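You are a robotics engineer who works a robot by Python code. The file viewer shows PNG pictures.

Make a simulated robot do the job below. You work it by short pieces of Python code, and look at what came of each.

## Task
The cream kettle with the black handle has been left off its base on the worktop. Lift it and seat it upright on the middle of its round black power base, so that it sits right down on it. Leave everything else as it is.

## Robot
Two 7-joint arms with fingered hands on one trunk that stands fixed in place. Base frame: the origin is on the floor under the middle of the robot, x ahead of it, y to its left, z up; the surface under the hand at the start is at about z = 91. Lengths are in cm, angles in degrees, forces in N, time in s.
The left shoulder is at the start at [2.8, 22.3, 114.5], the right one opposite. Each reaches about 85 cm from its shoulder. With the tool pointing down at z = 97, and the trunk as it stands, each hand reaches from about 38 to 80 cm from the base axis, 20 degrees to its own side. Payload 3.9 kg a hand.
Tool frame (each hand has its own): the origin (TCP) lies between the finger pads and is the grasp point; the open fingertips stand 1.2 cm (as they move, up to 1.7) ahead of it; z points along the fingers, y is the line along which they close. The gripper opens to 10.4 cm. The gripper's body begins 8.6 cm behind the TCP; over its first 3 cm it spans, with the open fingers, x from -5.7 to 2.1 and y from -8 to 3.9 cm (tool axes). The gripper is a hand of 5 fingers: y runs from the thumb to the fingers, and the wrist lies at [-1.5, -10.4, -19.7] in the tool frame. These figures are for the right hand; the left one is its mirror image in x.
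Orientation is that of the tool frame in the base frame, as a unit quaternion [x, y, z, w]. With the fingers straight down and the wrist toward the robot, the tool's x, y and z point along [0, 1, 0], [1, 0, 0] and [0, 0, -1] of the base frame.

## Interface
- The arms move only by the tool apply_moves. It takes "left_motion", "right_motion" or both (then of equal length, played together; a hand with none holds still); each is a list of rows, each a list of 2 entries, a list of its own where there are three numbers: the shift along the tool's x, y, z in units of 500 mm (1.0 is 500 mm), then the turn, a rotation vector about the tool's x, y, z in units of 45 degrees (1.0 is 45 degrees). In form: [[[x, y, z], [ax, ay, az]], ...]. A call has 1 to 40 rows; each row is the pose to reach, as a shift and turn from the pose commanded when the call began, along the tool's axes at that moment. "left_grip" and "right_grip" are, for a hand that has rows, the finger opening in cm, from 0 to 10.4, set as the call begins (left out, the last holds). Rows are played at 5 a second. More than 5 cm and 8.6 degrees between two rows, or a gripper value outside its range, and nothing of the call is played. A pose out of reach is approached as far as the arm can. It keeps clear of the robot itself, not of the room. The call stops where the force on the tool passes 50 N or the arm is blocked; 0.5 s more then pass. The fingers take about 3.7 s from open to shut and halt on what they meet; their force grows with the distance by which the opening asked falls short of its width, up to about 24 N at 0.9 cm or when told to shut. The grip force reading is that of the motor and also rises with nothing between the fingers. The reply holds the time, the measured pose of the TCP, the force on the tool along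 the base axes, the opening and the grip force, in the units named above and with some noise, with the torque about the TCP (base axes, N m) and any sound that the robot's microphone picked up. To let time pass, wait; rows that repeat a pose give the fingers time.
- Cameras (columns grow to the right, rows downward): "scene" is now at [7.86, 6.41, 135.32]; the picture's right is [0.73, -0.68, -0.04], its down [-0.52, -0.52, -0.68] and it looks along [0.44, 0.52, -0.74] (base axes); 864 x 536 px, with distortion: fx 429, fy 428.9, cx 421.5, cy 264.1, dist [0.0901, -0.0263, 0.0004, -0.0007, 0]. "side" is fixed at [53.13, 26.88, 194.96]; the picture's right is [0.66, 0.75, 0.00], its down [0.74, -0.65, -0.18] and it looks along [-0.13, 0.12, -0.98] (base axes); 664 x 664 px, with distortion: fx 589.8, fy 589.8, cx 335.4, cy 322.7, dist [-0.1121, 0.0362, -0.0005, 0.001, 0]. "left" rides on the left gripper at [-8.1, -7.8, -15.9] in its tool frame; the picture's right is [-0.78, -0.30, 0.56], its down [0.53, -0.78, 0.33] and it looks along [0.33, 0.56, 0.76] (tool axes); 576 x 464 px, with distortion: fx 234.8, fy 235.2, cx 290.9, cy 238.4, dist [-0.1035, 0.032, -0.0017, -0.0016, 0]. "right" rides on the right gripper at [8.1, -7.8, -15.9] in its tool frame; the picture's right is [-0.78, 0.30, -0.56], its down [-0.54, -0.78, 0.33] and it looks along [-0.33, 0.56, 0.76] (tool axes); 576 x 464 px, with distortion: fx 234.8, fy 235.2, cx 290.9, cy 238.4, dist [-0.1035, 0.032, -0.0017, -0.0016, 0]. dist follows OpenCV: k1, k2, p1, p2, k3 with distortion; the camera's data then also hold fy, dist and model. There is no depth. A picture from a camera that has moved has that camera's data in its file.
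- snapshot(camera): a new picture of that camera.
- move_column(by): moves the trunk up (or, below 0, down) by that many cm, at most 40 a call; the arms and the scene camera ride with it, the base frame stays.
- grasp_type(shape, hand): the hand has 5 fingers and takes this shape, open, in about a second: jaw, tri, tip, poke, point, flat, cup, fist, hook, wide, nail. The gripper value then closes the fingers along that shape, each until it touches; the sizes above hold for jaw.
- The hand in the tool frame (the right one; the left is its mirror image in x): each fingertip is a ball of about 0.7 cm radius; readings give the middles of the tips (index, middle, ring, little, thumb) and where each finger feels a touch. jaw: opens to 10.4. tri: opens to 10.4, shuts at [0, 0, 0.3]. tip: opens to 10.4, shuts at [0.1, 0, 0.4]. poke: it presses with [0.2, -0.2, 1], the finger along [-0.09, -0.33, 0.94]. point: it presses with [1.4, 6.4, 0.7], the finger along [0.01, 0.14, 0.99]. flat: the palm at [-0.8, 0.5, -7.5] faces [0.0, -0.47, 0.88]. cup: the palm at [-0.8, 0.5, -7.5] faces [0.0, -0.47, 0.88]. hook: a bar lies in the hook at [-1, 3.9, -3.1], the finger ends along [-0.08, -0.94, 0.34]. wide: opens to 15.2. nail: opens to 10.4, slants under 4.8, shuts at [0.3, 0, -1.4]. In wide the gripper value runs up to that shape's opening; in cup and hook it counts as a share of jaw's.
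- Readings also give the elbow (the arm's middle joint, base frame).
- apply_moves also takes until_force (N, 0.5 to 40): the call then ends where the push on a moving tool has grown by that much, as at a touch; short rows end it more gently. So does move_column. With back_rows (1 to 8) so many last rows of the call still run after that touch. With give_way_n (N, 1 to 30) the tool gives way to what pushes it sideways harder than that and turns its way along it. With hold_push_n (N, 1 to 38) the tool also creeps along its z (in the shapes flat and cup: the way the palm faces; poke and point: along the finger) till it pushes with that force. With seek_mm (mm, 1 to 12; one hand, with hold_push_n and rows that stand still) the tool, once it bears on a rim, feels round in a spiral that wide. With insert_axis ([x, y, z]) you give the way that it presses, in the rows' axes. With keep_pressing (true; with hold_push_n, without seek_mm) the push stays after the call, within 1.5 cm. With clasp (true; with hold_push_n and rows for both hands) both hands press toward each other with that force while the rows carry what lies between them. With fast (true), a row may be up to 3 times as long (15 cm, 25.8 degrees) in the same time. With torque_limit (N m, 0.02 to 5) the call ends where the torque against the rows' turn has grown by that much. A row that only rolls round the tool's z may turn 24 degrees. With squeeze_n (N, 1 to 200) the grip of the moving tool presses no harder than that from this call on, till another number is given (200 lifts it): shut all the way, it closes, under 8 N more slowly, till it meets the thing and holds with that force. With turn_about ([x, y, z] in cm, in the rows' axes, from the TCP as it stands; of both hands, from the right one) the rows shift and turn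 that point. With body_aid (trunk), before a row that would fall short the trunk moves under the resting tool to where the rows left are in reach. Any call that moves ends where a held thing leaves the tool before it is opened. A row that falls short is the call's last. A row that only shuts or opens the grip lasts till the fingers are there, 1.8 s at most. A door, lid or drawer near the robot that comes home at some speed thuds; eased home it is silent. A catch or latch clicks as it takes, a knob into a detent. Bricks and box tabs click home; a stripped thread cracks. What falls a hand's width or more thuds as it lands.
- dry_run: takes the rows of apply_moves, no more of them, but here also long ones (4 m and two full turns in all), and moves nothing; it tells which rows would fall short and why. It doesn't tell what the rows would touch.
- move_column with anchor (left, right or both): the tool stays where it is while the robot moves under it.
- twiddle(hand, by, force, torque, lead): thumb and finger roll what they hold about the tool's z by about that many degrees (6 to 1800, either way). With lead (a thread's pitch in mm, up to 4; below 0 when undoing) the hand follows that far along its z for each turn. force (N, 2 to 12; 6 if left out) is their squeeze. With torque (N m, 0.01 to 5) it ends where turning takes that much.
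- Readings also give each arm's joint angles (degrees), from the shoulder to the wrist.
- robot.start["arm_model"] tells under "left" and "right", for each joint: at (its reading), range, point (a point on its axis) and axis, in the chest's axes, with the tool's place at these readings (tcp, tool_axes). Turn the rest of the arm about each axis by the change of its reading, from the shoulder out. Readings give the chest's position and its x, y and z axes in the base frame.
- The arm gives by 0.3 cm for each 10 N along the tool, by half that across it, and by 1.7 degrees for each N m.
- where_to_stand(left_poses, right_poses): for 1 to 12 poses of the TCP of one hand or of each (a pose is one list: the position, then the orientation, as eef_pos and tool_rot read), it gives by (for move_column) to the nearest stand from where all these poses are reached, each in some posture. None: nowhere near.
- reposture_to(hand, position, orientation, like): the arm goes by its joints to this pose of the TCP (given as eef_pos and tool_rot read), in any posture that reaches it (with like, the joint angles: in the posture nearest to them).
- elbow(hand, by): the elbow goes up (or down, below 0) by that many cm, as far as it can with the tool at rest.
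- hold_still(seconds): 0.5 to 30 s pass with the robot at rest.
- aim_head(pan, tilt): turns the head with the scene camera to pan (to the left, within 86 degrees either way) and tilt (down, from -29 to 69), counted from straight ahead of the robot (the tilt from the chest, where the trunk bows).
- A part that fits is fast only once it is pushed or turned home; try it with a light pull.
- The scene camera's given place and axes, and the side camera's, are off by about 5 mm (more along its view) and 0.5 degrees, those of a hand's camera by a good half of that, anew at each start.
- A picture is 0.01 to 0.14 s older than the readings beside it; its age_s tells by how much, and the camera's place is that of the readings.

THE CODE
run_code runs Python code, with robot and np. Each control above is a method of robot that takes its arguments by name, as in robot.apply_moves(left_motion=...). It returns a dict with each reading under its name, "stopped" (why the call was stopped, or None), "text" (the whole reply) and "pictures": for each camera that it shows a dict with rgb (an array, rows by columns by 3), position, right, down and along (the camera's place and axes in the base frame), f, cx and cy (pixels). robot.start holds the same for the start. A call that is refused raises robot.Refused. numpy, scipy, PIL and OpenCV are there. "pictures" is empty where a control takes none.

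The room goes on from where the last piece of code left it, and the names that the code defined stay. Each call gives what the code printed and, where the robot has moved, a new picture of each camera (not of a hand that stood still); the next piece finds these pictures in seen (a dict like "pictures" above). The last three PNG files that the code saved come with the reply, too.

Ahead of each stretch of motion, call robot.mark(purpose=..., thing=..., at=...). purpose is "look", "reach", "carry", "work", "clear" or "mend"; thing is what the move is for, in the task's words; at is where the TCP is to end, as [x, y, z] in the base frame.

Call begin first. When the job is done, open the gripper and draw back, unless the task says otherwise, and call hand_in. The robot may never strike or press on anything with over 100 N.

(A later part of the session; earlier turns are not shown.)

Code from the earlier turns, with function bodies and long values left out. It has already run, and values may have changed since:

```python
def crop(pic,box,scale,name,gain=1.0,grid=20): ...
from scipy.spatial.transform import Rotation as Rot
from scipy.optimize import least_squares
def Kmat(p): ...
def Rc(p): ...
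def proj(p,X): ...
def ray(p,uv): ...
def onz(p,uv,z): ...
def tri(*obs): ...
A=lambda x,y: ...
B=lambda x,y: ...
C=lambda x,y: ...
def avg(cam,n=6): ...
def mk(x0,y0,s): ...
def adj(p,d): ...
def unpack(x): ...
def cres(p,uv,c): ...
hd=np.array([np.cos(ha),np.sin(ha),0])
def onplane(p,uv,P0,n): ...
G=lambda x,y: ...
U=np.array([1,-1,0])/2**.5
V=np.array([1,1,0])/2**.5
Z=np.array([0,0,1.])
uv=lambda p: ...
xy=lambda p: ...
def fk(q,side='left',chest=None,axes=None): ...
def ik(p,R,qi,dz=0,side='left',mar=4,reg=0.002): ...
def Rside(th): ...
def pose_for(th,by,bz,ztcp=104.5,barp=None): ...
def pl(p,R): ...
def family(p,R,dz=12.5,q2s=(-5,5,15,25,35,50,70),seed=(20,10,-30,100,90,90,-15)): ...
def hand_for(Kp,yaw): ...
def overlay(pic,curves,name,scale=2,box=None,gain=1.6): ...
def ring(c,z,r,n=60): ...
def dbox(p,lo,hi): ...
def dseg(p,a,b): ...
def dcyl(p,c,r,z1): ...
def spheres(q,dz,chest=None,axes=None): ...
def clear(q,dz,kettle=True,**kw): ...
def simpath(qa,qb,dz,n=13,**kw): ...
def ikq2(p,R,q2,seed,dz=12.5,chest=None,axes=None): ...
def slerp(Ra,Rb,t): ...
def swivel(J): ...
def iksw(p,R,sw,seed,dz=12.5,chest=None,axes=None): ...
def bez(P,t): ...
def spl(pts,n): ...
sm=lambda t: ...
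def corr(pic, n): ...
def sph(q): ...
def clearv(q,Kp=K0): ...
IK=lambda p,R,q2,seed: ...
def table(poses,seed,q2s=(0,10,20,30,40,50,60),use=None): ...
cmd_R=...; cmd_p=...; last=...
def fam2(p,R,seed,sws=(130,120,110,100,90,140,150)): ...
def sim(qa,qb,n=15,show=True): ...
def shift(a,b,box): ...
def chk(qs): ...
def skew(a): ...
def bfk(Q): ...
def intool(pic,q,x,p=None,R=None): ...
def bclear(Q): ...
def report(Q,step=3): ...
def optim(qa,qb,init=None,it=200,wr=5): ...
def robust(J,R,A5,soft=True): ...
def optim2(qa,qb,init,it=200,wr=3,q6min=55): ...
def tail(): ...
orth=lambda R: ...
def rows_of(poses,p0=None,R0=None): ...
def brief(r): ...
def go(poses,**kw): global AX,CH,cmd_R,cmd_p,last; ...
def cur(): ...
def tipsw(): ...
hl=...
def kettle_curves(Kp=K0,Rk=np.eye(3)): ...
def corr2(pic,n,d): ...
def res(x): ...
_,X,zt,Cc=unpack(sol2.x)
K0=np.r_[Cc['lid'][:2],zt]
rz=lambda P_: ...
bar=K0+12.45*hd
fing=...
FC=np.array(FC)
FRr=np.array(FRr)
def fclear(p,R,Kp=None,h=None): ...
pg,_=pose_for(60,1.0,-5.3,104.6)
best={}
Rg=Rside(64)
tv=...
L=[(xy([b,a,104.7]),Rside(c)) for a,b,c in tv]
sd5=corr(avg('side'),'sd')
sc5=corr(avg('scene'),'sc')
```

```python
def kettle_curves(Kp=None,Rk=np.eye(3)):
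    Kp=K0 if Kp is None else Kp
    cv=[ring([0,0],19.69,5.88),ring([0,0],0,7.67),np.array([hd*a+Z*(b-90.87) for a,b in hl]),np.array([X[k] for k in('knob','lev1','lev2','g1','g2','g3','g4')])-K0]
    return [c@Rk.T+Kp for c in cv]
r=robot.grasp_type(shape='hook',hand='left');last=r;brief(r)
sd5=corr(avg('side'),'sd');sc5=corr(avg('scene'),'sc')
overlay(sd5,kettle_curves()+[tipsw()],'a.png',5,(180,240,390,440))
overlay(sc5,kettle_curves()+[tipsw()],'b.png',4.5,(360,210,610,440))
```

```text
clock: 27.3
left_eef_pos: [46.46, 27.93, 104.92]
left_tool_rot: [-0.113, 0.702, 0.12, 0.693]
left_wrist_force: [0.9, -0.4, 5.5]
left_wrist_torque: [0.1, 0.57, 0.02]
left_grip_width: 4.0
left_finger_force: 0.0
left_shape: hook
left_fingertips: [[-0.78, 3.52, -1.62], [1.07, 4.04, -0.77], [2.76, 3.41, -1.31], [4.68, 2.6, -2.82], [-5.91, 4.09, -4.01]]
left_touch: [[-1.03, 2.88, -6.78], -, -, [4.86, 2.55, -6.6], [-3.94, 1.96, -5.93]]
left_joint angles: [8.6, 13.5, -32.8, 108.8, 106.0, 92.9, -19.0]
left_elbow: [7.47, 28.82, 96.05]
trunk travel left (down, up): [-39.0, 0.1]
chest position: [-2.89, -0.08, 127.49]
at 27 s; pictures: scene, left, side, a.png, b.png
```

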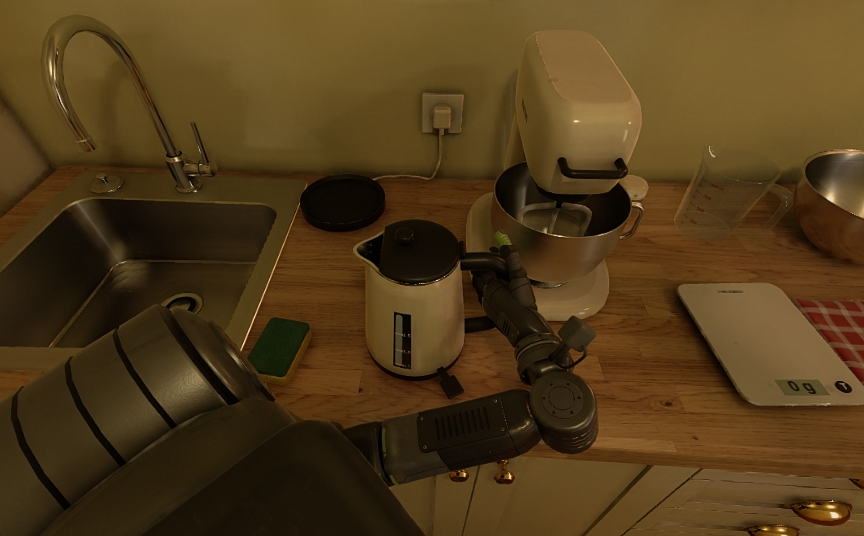

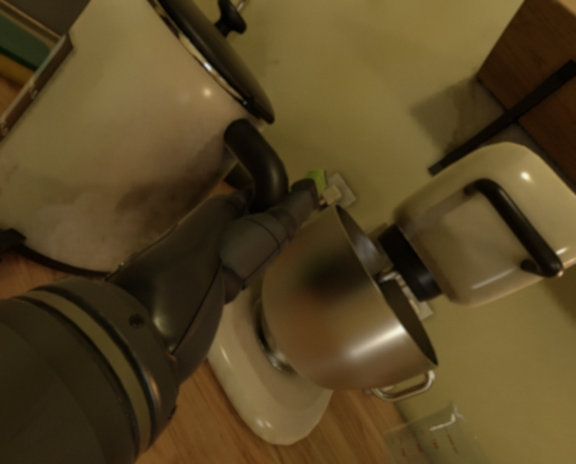

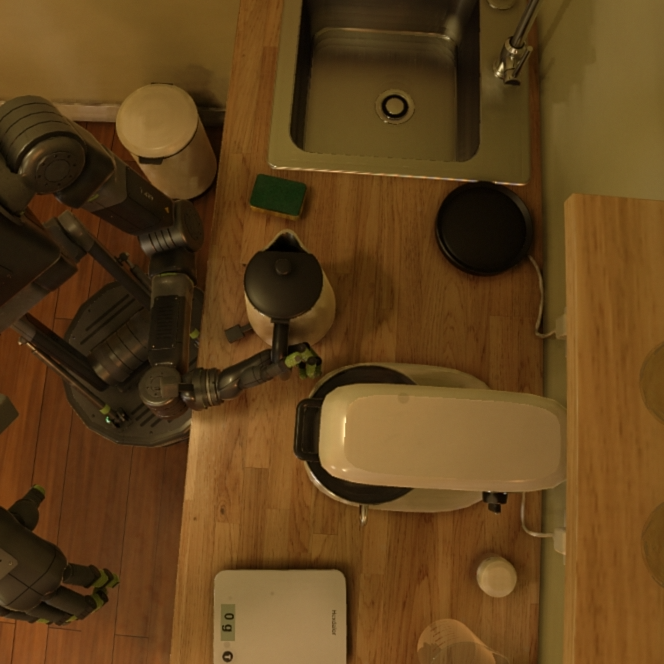

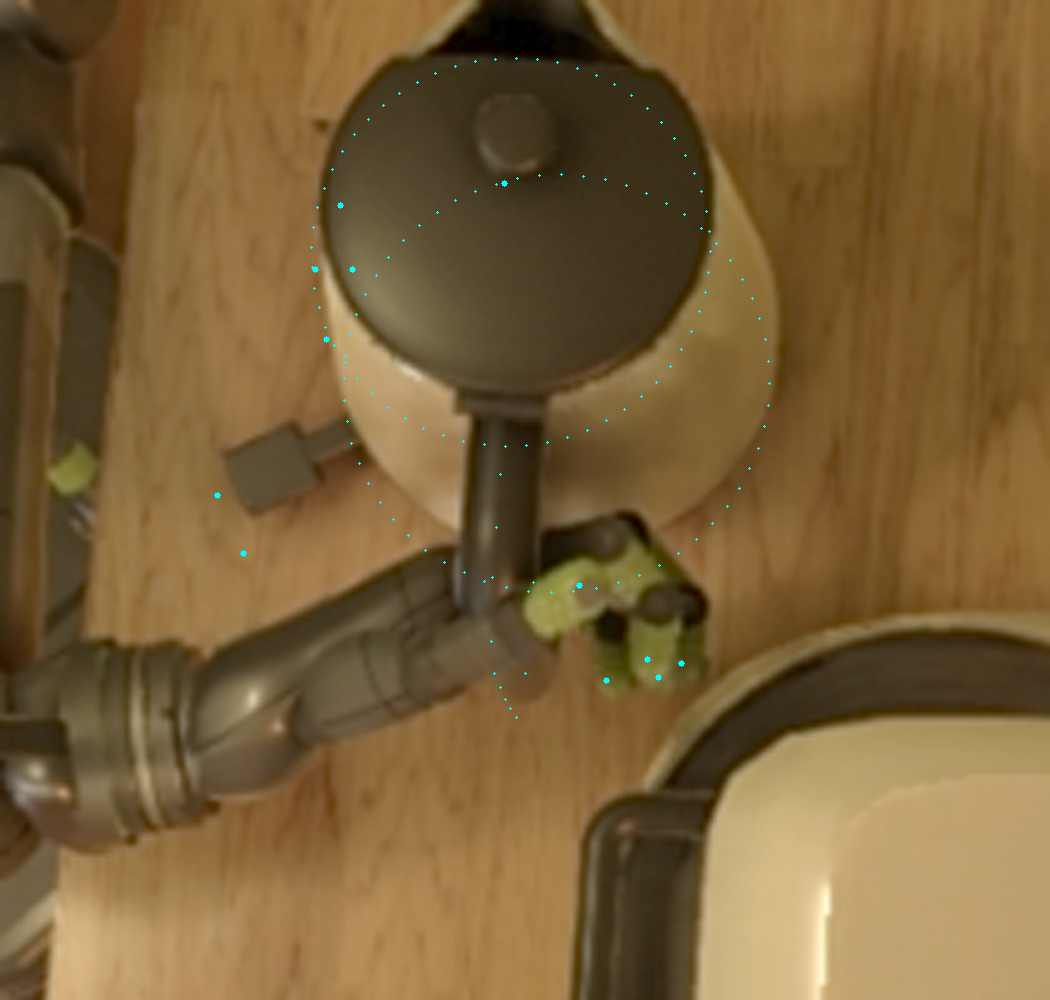

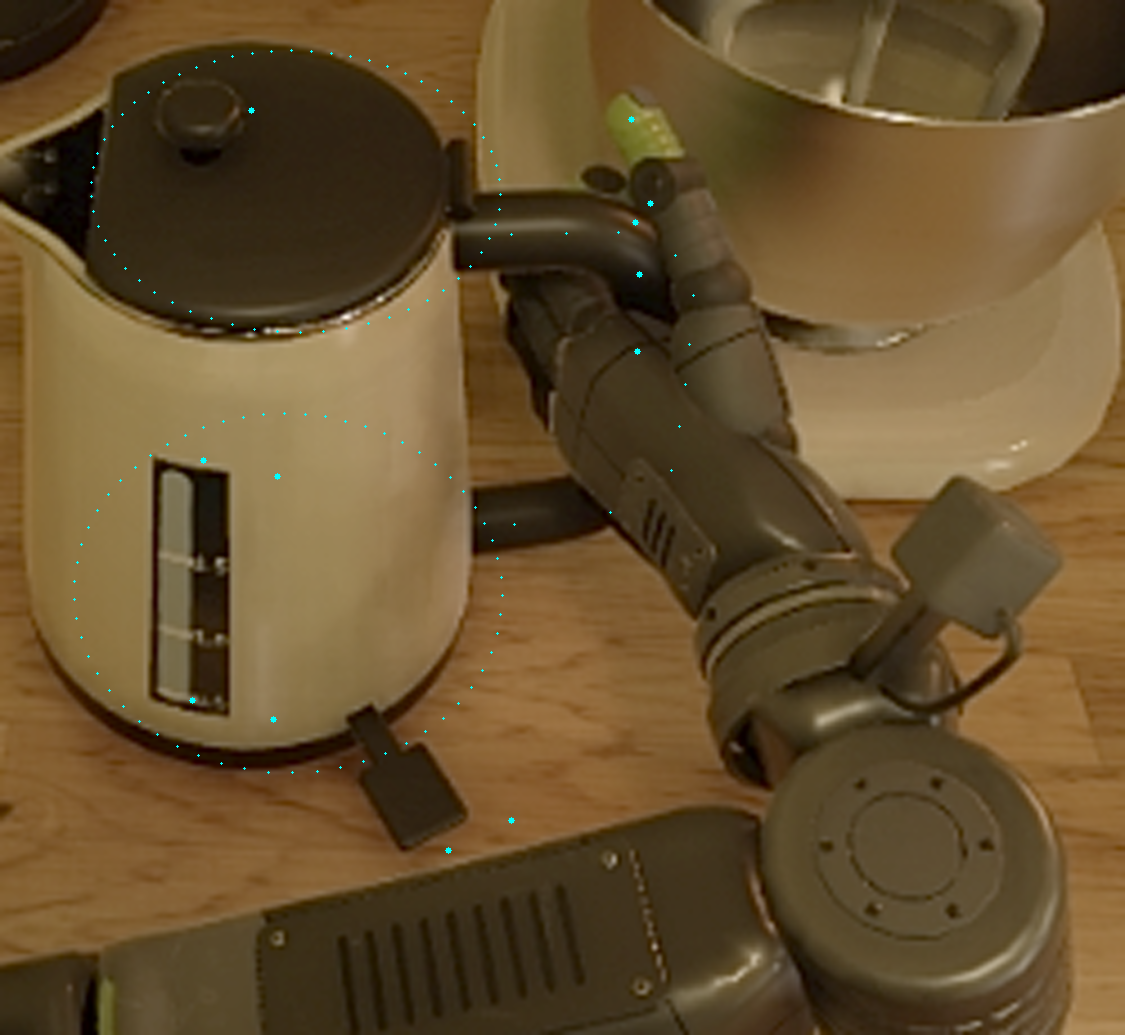

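```python
r=go([(cmd_p,cmd_R)]*6,left_grip=0)
def views_(box_sd=(180,210,390,410),box_sc=(330,190,600,440),Kp=None,Rk=np.eye(3)):
    global sd5,sc5
    sd5=corr(avg('side'),'sd');sc5=corr(avg('scene'),'sc')
    overlay(sd5,kettle_curves(Kp,Rk)+[tipsw()],'a.png',5,box_sd)
    overlay(sc5,kettle_curves(Kp,Rk)+[tipsw()],'b.png',4,box_sc)
views_(Kp=K0+xy([-1.4,.2,0]))
```

```text
clock: 30.0
left_eef_pos: [46.44, 28.04, 104.81]
left_tool_rot: [-0.107, 0.705, 0.123, 0.69]
left_wrist_force: [-1.5, 2.4, 4.6]
left_mean force: [-0.28, 1.47, 4.43]
left_wrist_torque: [0.58, 0.74, -0.13]
left_grip_width: 1.63
left_finger_force: 24.5
left_shape: hook
left_fingertips: [[-0.75, 1.47, -3.19], [1.07, 0.51, -4.61], [2.72, 0.33, -4.33], [4.46, 0.96, -3.93], [-5.84, 4.1, -3.83]]
left_touch: [[-1.12, 2.93, -6.53], [0.87, 2.87, -6.11], [2.93, 2.74, -6.27], [4.91, 2.31, -6.35], [-4.11, 1.88, -6.1]]
left_joint angles: [8.3, 14.0, -32.9, 109.0, 105.9, 92.8, -19.5]
left_elbow: [7.28, 29.24, 95.92]
left joints allow a turn about the tool's z of: [190.0, -90.0]
trunk travel left (down, up): [-39.0, 0.1]
chest position: [-2.85, 0.05, 127.57]
err [-0.02  0.11  0.11] [ 1.08  1.41 -0.28]
at 30 s; pictures: scene, left, side, a.png, b.png
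```

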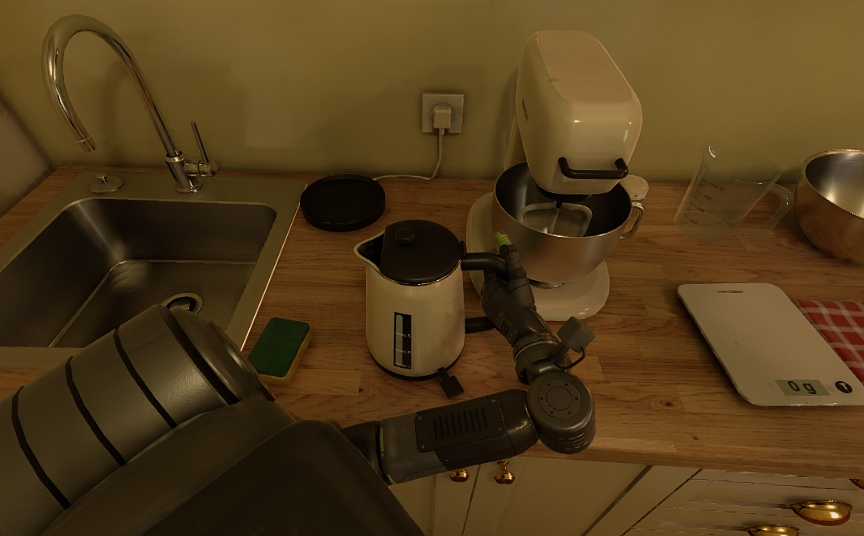

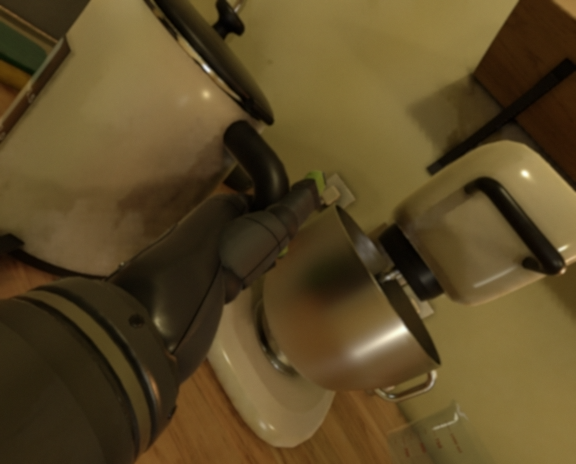

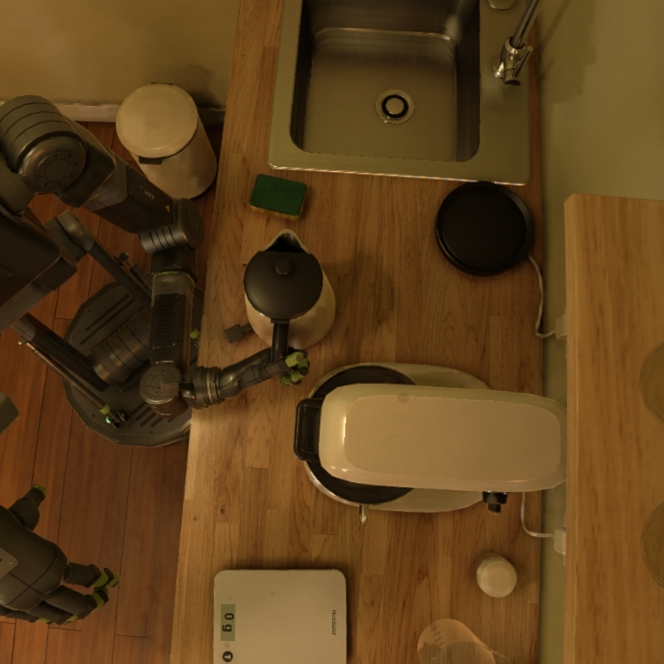

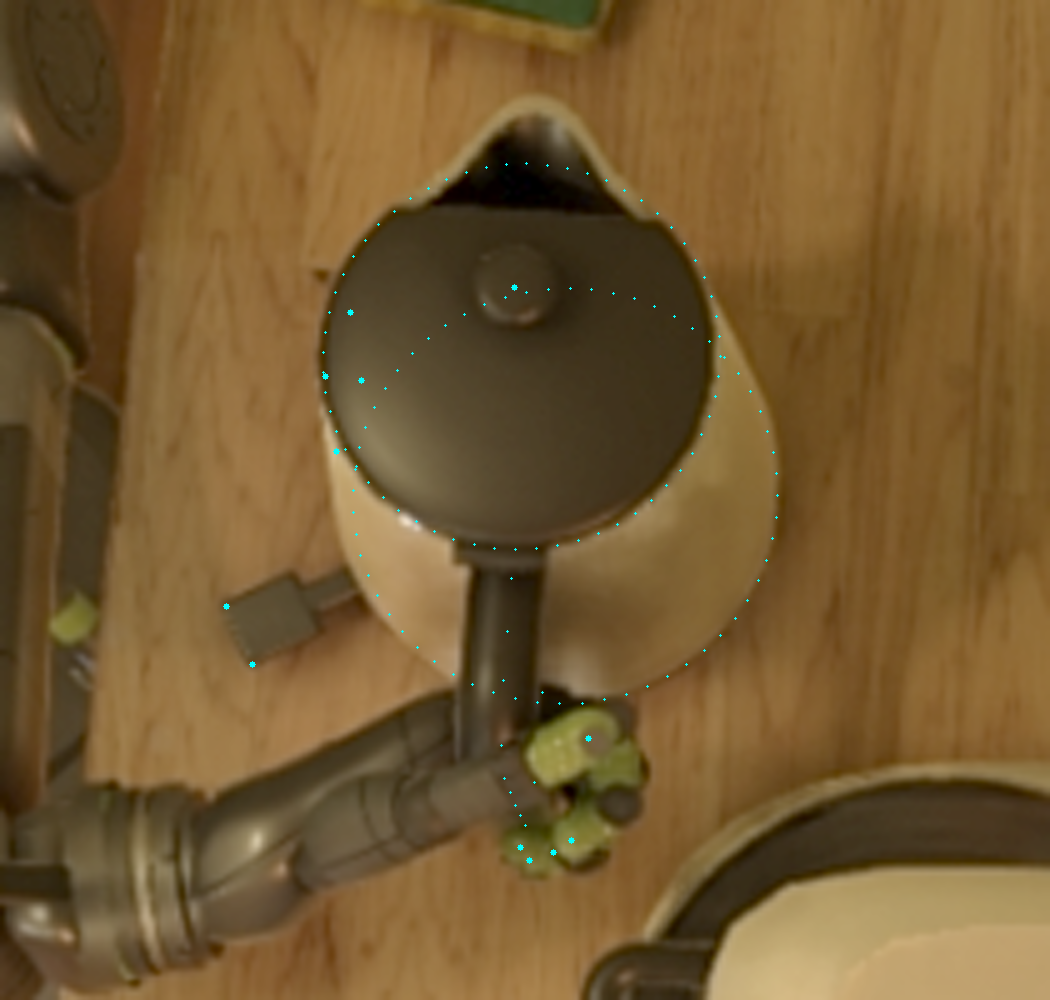

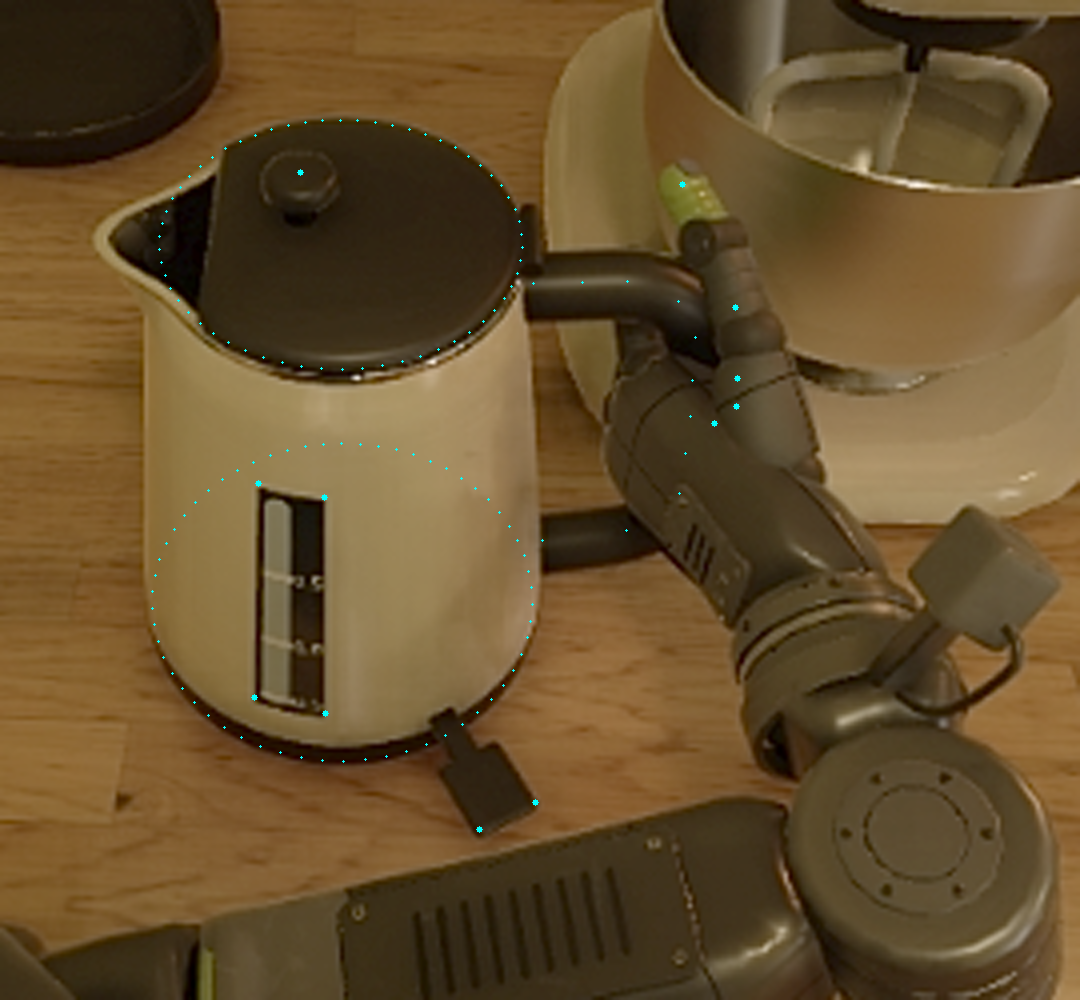

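```python
K1=K0+xy([-1.4,.15,0]);pG,RG=cmd_p.copy(),cmd_R.copy();pGm,RGm=cur()
lfG=avg('left');sdG,scG=sd5,sc5
barw=K1+12.45*hd;barw[2]=103
def about(p,R,c,rv,sh):
    M=Rot.from_rotvec(np.radians(rv)).as_matrix();return c+M@(p-c)+np.array(sh),M@R
L=[about(pG,RG,barw,V*4*min(1,t*1.5),Z*3*t) for t in (.08,.2,.36,.56,.78,1,1,1)]
robot.mark(purpose='carry',thing='kettle',at=L[-1][0].round(1).tolist())
r=go(L)
p,R=cur();M=R@RGm.T;Kp=p+M@(K1-pGm);print(uv(Kp),uv(np.degrees(Rot.from_matrix(M).as_rotvec())))
views_(Kp=Kp,Rk=M)
```

```text
clock: 32.2
left_eef_pos: [46.55, 27.88, 107.43]
left_tool_rot: [-0.105, 0.701, 0.129, 0.693]
left_wrist_force: [0.5, -1.2, -8.4]
left_mean force: [-0.55, 0.1, -9.36]
left_wrist_torque: [-0.41, -1.05, 0.12]
left_grip_width: 0.87
left_finger_force: 24.5
left_shape: hook
left_fingertips: [[-0.74, 1.28, -4.29], [1.01, -0.13, -5.31], [2.59, -0.51, -5.28], [4.49, 0.53, -4.46], [-5.61, 4.27, -4.06]]
left_touch: [[-1.5, 3.05, -6.72], [0.96, 0.28, -5.59], [2.76, -0.18, -5.54], -, [-3.94, 1.9, -6.08]]
left_joint angles: [9.9, 13.3, -32.6, 111.6, 105.2, 93.4, -23.9]
left_elbow: [8.41, 28.85, 96.43]
left joints allow a turn about the tool's z of: [180.0, -90.0]
trunk travel left (down, up): [-39.0, 0.1]
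chest position: [-2.76, 0.1, 127.53]
err [0.02 0.03 0.02] [-1.02 -1.87  0.04]
[-3.3  48.26 93.58] [0.84 0.2  0.32]
at 32 s; pictures: scene, left, side, a.png, b.png
```

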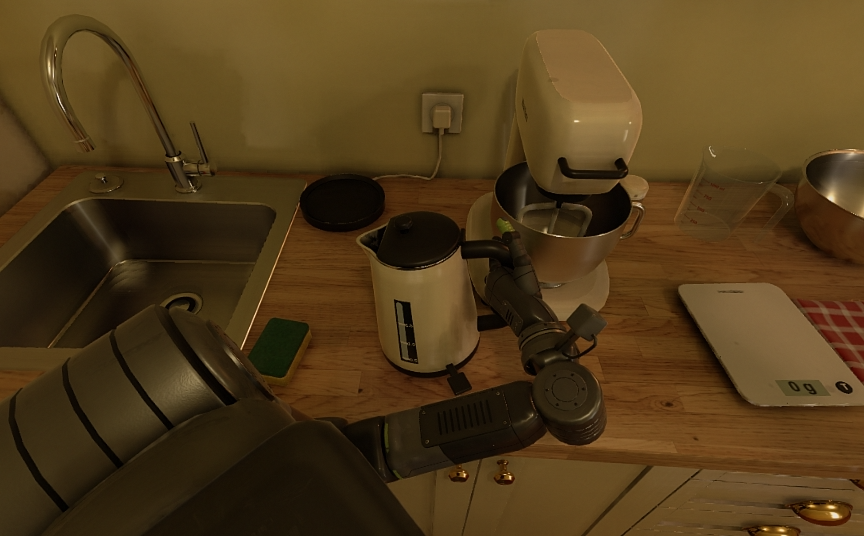

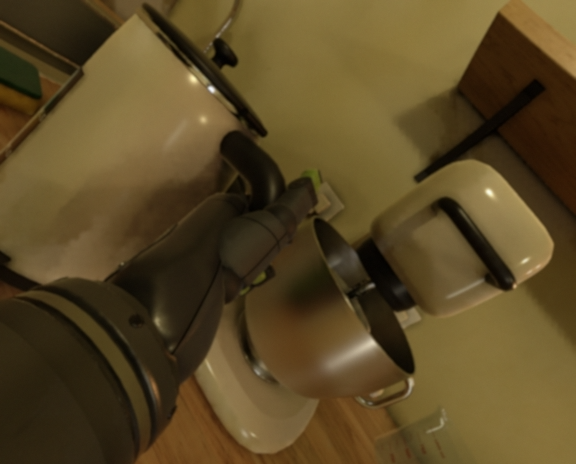

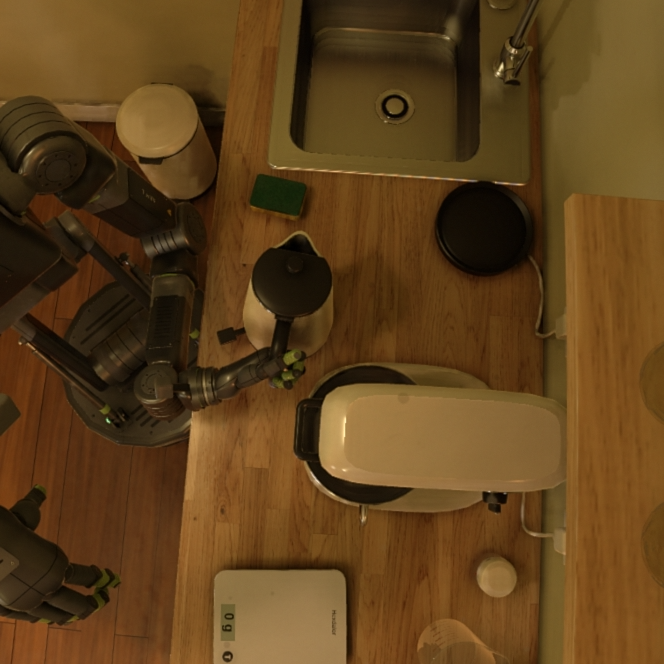

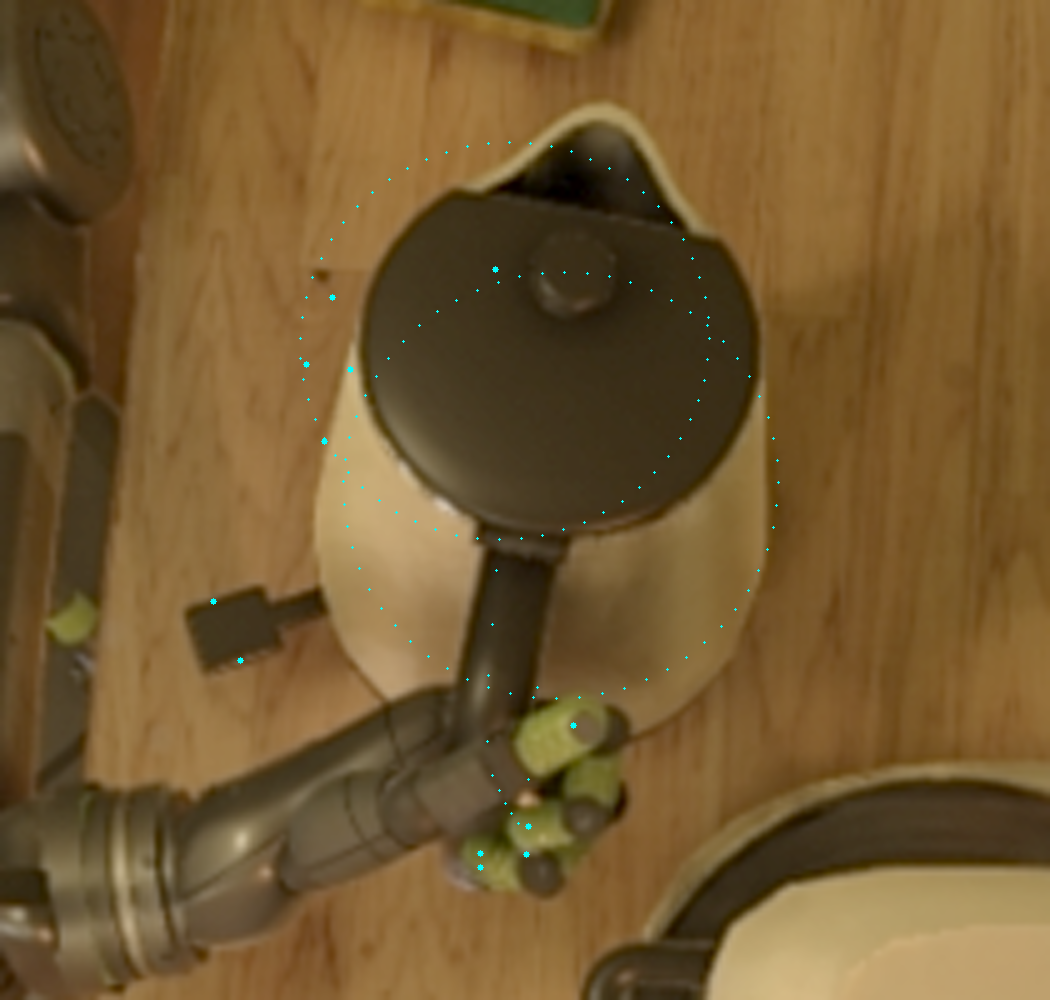

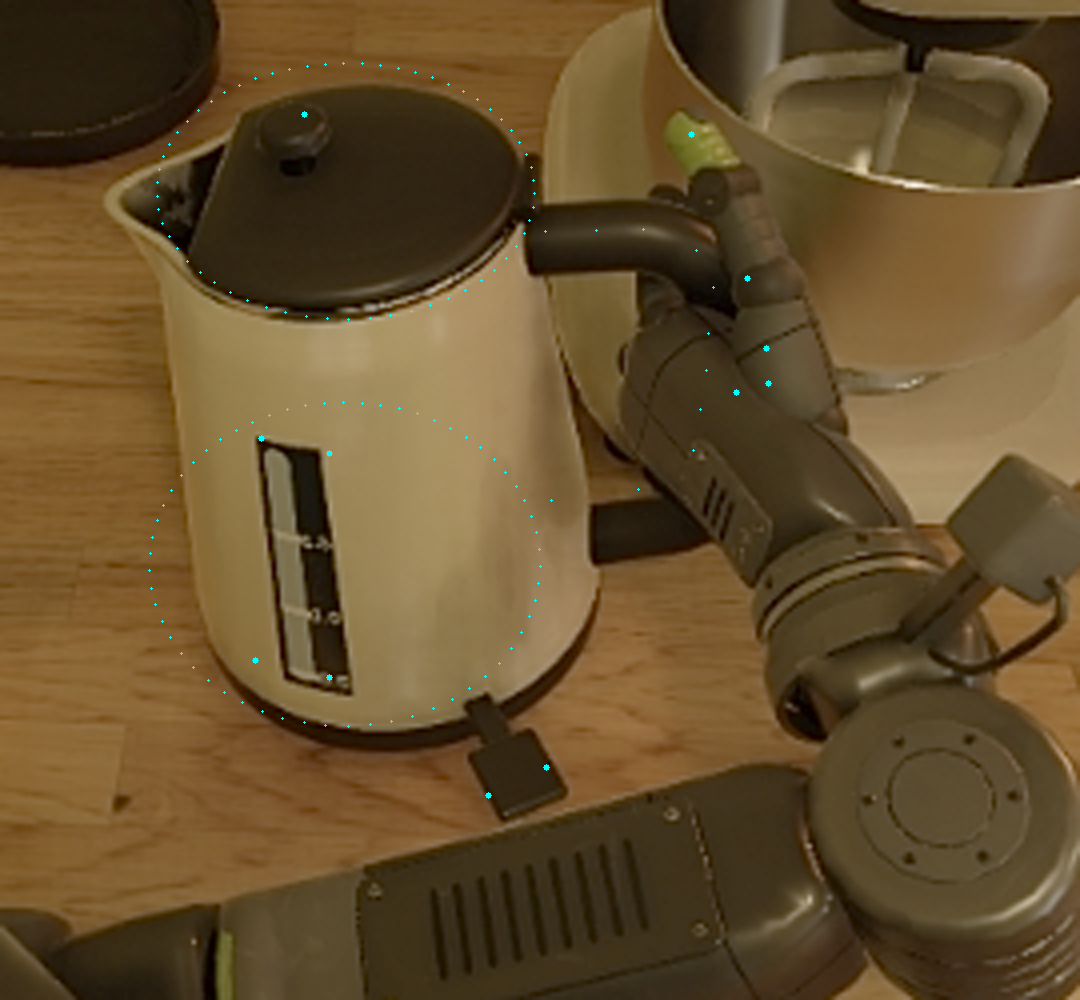

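```python
KM={k:X[k]-K0 for k in('knob','lev1','lev2','g1','g2','g3','g4','lidc1','lidc2')}
def fitk(obs,circs,Kp,Rk):
    def pose(x):return Kp+x[:3],Rot.from_rotvec(np.radians(x[3:])).as_matrix()@Rk
    def f(x):
        P_,R_=pose(x);r=[]
        for pic,k,q in obs:r+=list((proj(pic,P_+R_@KM[k])[0]-q)*(.4 if k.startswith('lid') else 1))
        for pic,(z,rad),L in circs:
            pk=dict(pic);pk['position']=R_.T@(pic['position']-P_)
            for k in('right','down','along'):pk[k]=R_.T@pic[k]
            r+=[cres(pk,q,np.array([0,0,z,rad])) for q in L]
        return np.array(r)
    s=least_squares(f,np.zeros(6),loss='soft_l1');P_,R_=pose(s.x);n=uv(R_[:,2]);h=uv(R_@hd)
    print('bottom centre uv',uv(P_),'lean u,v deg',np.degrees(np.arcsin(n[:2])),'yaw',np.degrees(np.arctan2(h[1],h[0])).round(1),'lowest',(P_[2]-7.67*np.hypot(*n[:2])).round(2),'rms',np.std(s.fun).round(2))
    return P_,R_
LID,BOT=(19.69,5.88),(0,7.67)
a=mk(180,210,5);b=mk(330,190,4)
Kp,Rk=fitk([(sd5,'knob',a(575,270)),(sd5,'lev1',a(208,677)),(sd5,'lev2',a(184,608)),(sd5,'lidc1',a(452,191)),(sd5,'lidc2',a(722,241)),
 (sc5,'knob',b(293,123)),(sc5,'lev1',b(567,790)),(sc5,'lev2',b(504,815)),(sc5,'g1',b(255,438)),(sc5,'g2',b(320,450)),(sc5,'g3',b(353,695)),(sc5,'g4',b(283,682)),(sc5,'lidc1',b(190,256)),(sc5,'lidc2',b(242,114))],
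 [(sd5,LID,[a(*q) for q in [(360,360),(385,265),(375,430),(420,490),(620,523),(700,478),(748,410),(760,330)]]),(sc5,LID,[b(*q) for q in [(230,295),(320,314),(410,298),(480,258)]]),(sc5,BOT,[b(*q) for q in [(250,700),(300,734),(380,750),(450,741),(550,692),(590,635)]])],Kp,np.eye(3))
p,R=cur();F=np.array(last['left_mean force']);Tq=np.array(last['left_wrist_torque'])*100
print('line of force uv',uv(p+np.cross(F,Tq)/(F@F)),'com~',uv(Kp+Rk@[0,0,8]))
```

```text
bottom centre uv [-1.   47.73 92.08] lean u,v deg [-7.25  4.93] yaw -6.0 lowest 90.91 rms 0.63
line of force uv [  2.17  47.87 108.13] com~ [-2.01 48.42 99.99]
at 32 s; pictures: none, as the robot has not moved
```

```python
c=Kp+Rk@(hd*12.3+Z*14);pa,Ra=cmd_p.copy(),cmd_R.copy()
L=[about(pa,Ra,c,(V*11+U*5)*t,Z*2.2*t-U*1.5*t**3) for t in (.06,.18,.34,.52,.7,.86,.96,1,1,1)]
robot.mark(purpose='carry',thing='kettle',at=L[-1][0].round(1).tolist())
p0_,R0_=cur();r=go(L)
p,R=cur();M=R@R0_.T;Kp=p+M@(Kp-p0_);Rk=M@Rk
views_(Kp=Kp,Rk=Rk,box_sc=(320,170,590,420))
```

```text
clock: 35.5
left_eef_pos: [45.33, 28.99, 109.3]
left_tool_rot: [-0.023, 0.72, 0.209, 0.662]
left_wrist_force: [-0.1, 0.5, -12.9]
left_mean force: [0.09, 0.06, -12.59]
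left_wrist_torque: [-0.96, -1.58, -0.01]
left_grip_width: 0.49
left_finger_force: 23.9
left_shape: hook
left_fingertips: [[-0.75, 1.16, -4.78], [0.96, -0.69, -5.81], [2.57, -1.26, -5.96], [4.38, -0.07, -5.39], [-5.59, 4.32, -4.01]]
left_touch: [[-1.29, 2.87, -6.59], [0.99, -0.39, -6.09], [2.78, -1.01, -6.12], [4.28, -0.24, -5.88], [-3.74, 2.14, -5.88]]
left_joint angles: [9.2, 18.6, -34.3, 115.1, 102.5, 93.4, -35.5]
left_elbow: [7.62, 31.41, 97.14]
left joints allow a turn about the tool's z of: [170.0, -100.0]
trunk travel left (down, up): [-39.0, 0.1]
chest position: [-2.72, 0.21, 127.65]
err [-0.12  0.01 -0.01] [-0.02  0.09 -0.1 ]
at 36 s; pictures: scene, left, side, a.png, b.png
```

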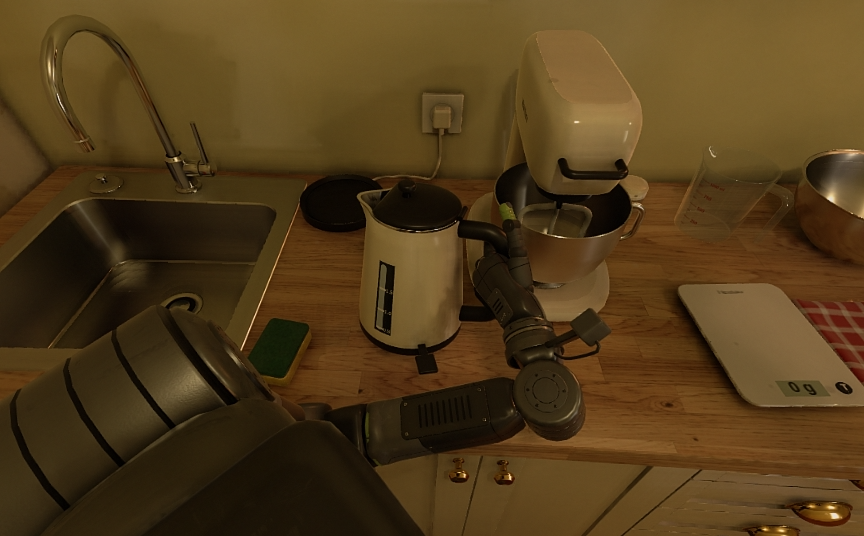

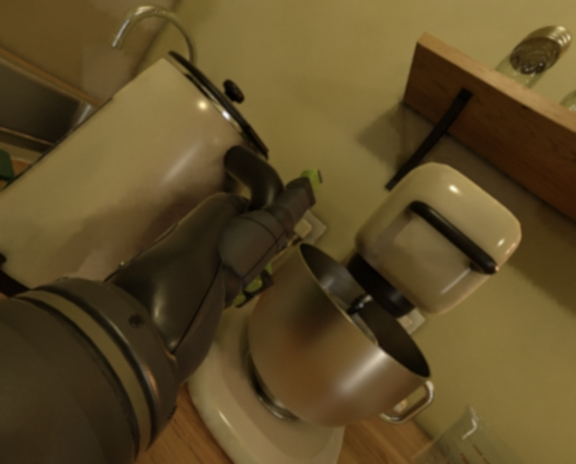

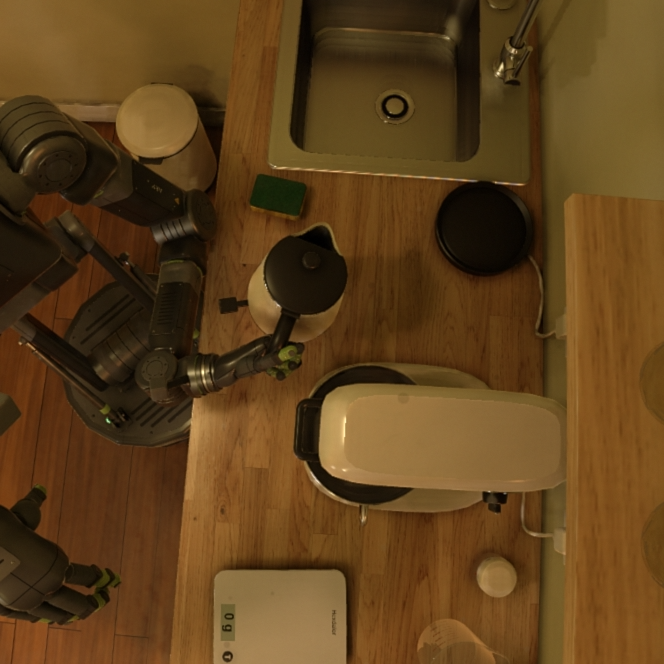

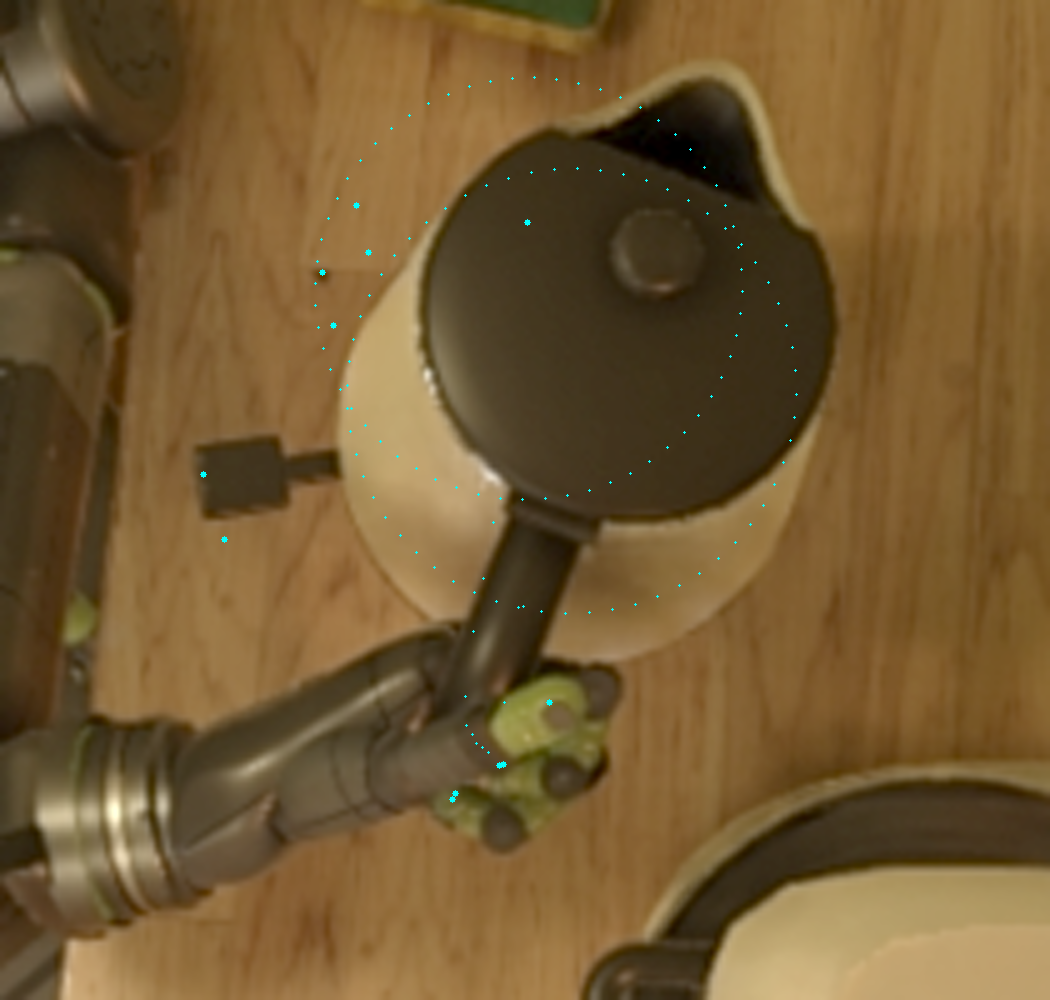

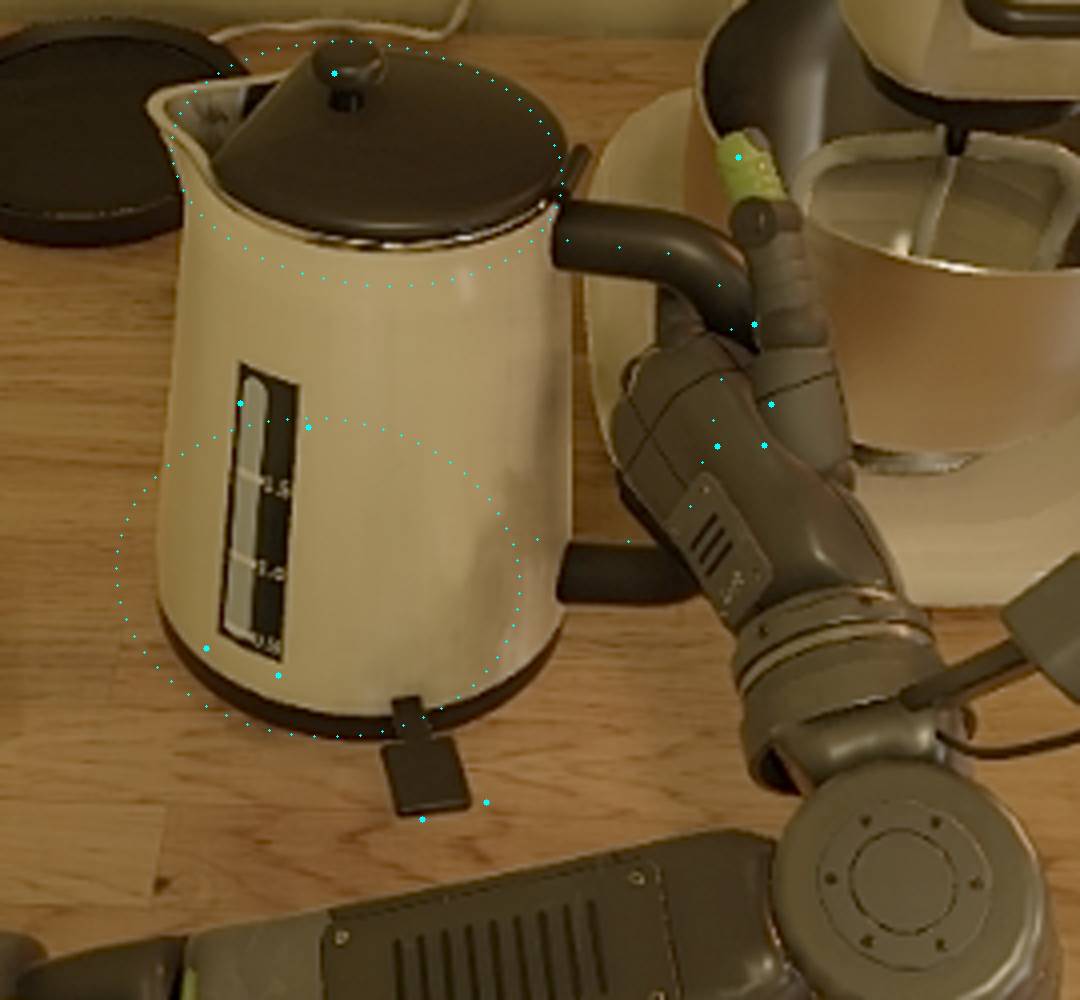

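```python
a=mk(180,210,5);b=mk(320,170,4)
Kp,Rk=fitk([(sd5,'knob',a(658,250)),(sd5,'lev1',a(203,520)),(sd5,'lev2',a(195,445)),(sd5,'lidc1',a(552,129)),(sd5,'lidc2',a(815,234)),
 (sc5,'knob',b(349,58)),(sc5,'lev1',b(471,805)),(sc5,'lev2',b(398,813)),(sc5,'g1',b(240,361)),(sc5,'g2',b(301,386)),(sc5,'g3',b(283,662)),(sc5,'g4',b(218,632)),(sc5,'lidc1',b(215,158))],
 [(sd5,LID,[a(*q) for q in [(420,310),(440,225),(490,162),(432,385),(480,460),(640,520),(720,503),(790,445),(828,370),(833,290)]]),(sc5,LID,[b(*q) for q in [(240,207),(310,234),(400,243),(480,234),(545,203)]]),(sc5,BOT,[b(*q) for q in [(175,650),(215,696),(290,732),(360,741),(460,726),(520,690),(550,652)]])],Kp,Rk)
p,R=cur();F=np.array(last['left_mean force']);Tq=np.array(last['left_wrist_torque'])*100
print('line of force uv',uv(p+np.cross(F,Tq)/(F@F)),'com~',uv(Kp+Rk@[0,0,8]))
print('kettle axis in tool',R.T@Rk[:,2],'handle dir in tool',R.T@Rk@hd)
print('bar in tool',[(R.T@(Kp+Rk@(hd*a_+Z*(b_-90.87))-p)).round(1) for a_,b_ in hl[2:9]])
n1=avg('left');print('creep',shift(seen['left'],n1,(130,30,290,190)),shift(sd5,avg('side'),(250,215,360,330)))
crop(n1,(100,20,400,340),3,'c.png',2.0,20)
```

```text
bottom centre uv [-4.2  48.64 95.76] lean u,v deg [1.91 8.68] yaw -16.3 lowest 94.58 rms 0.56
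line of force uv [ -2.71  49.07 109.25] com~ [ -3.93  49.85 103.67]
kettle axis in tool [-0.95  0.3   0.11] handle dir in tool [-0.28 -0.95  0.16]
bar in tool [array([-2.9,  4.7, -6.3]), array([-2.5,  2.7, -6.1]), array([-1.2,  1.5, -6.1]), array([ 0.9,  0.6, -6.3]), array([ 2.6, -0.1, -6.5]), array([ 4.6, -0.9, -6.8]), array([ 6.7, -1.7, -7. ])]
creep [ 0.   -0.02] [-0.02  0.02]
at 36 s; pictures: c.png
```

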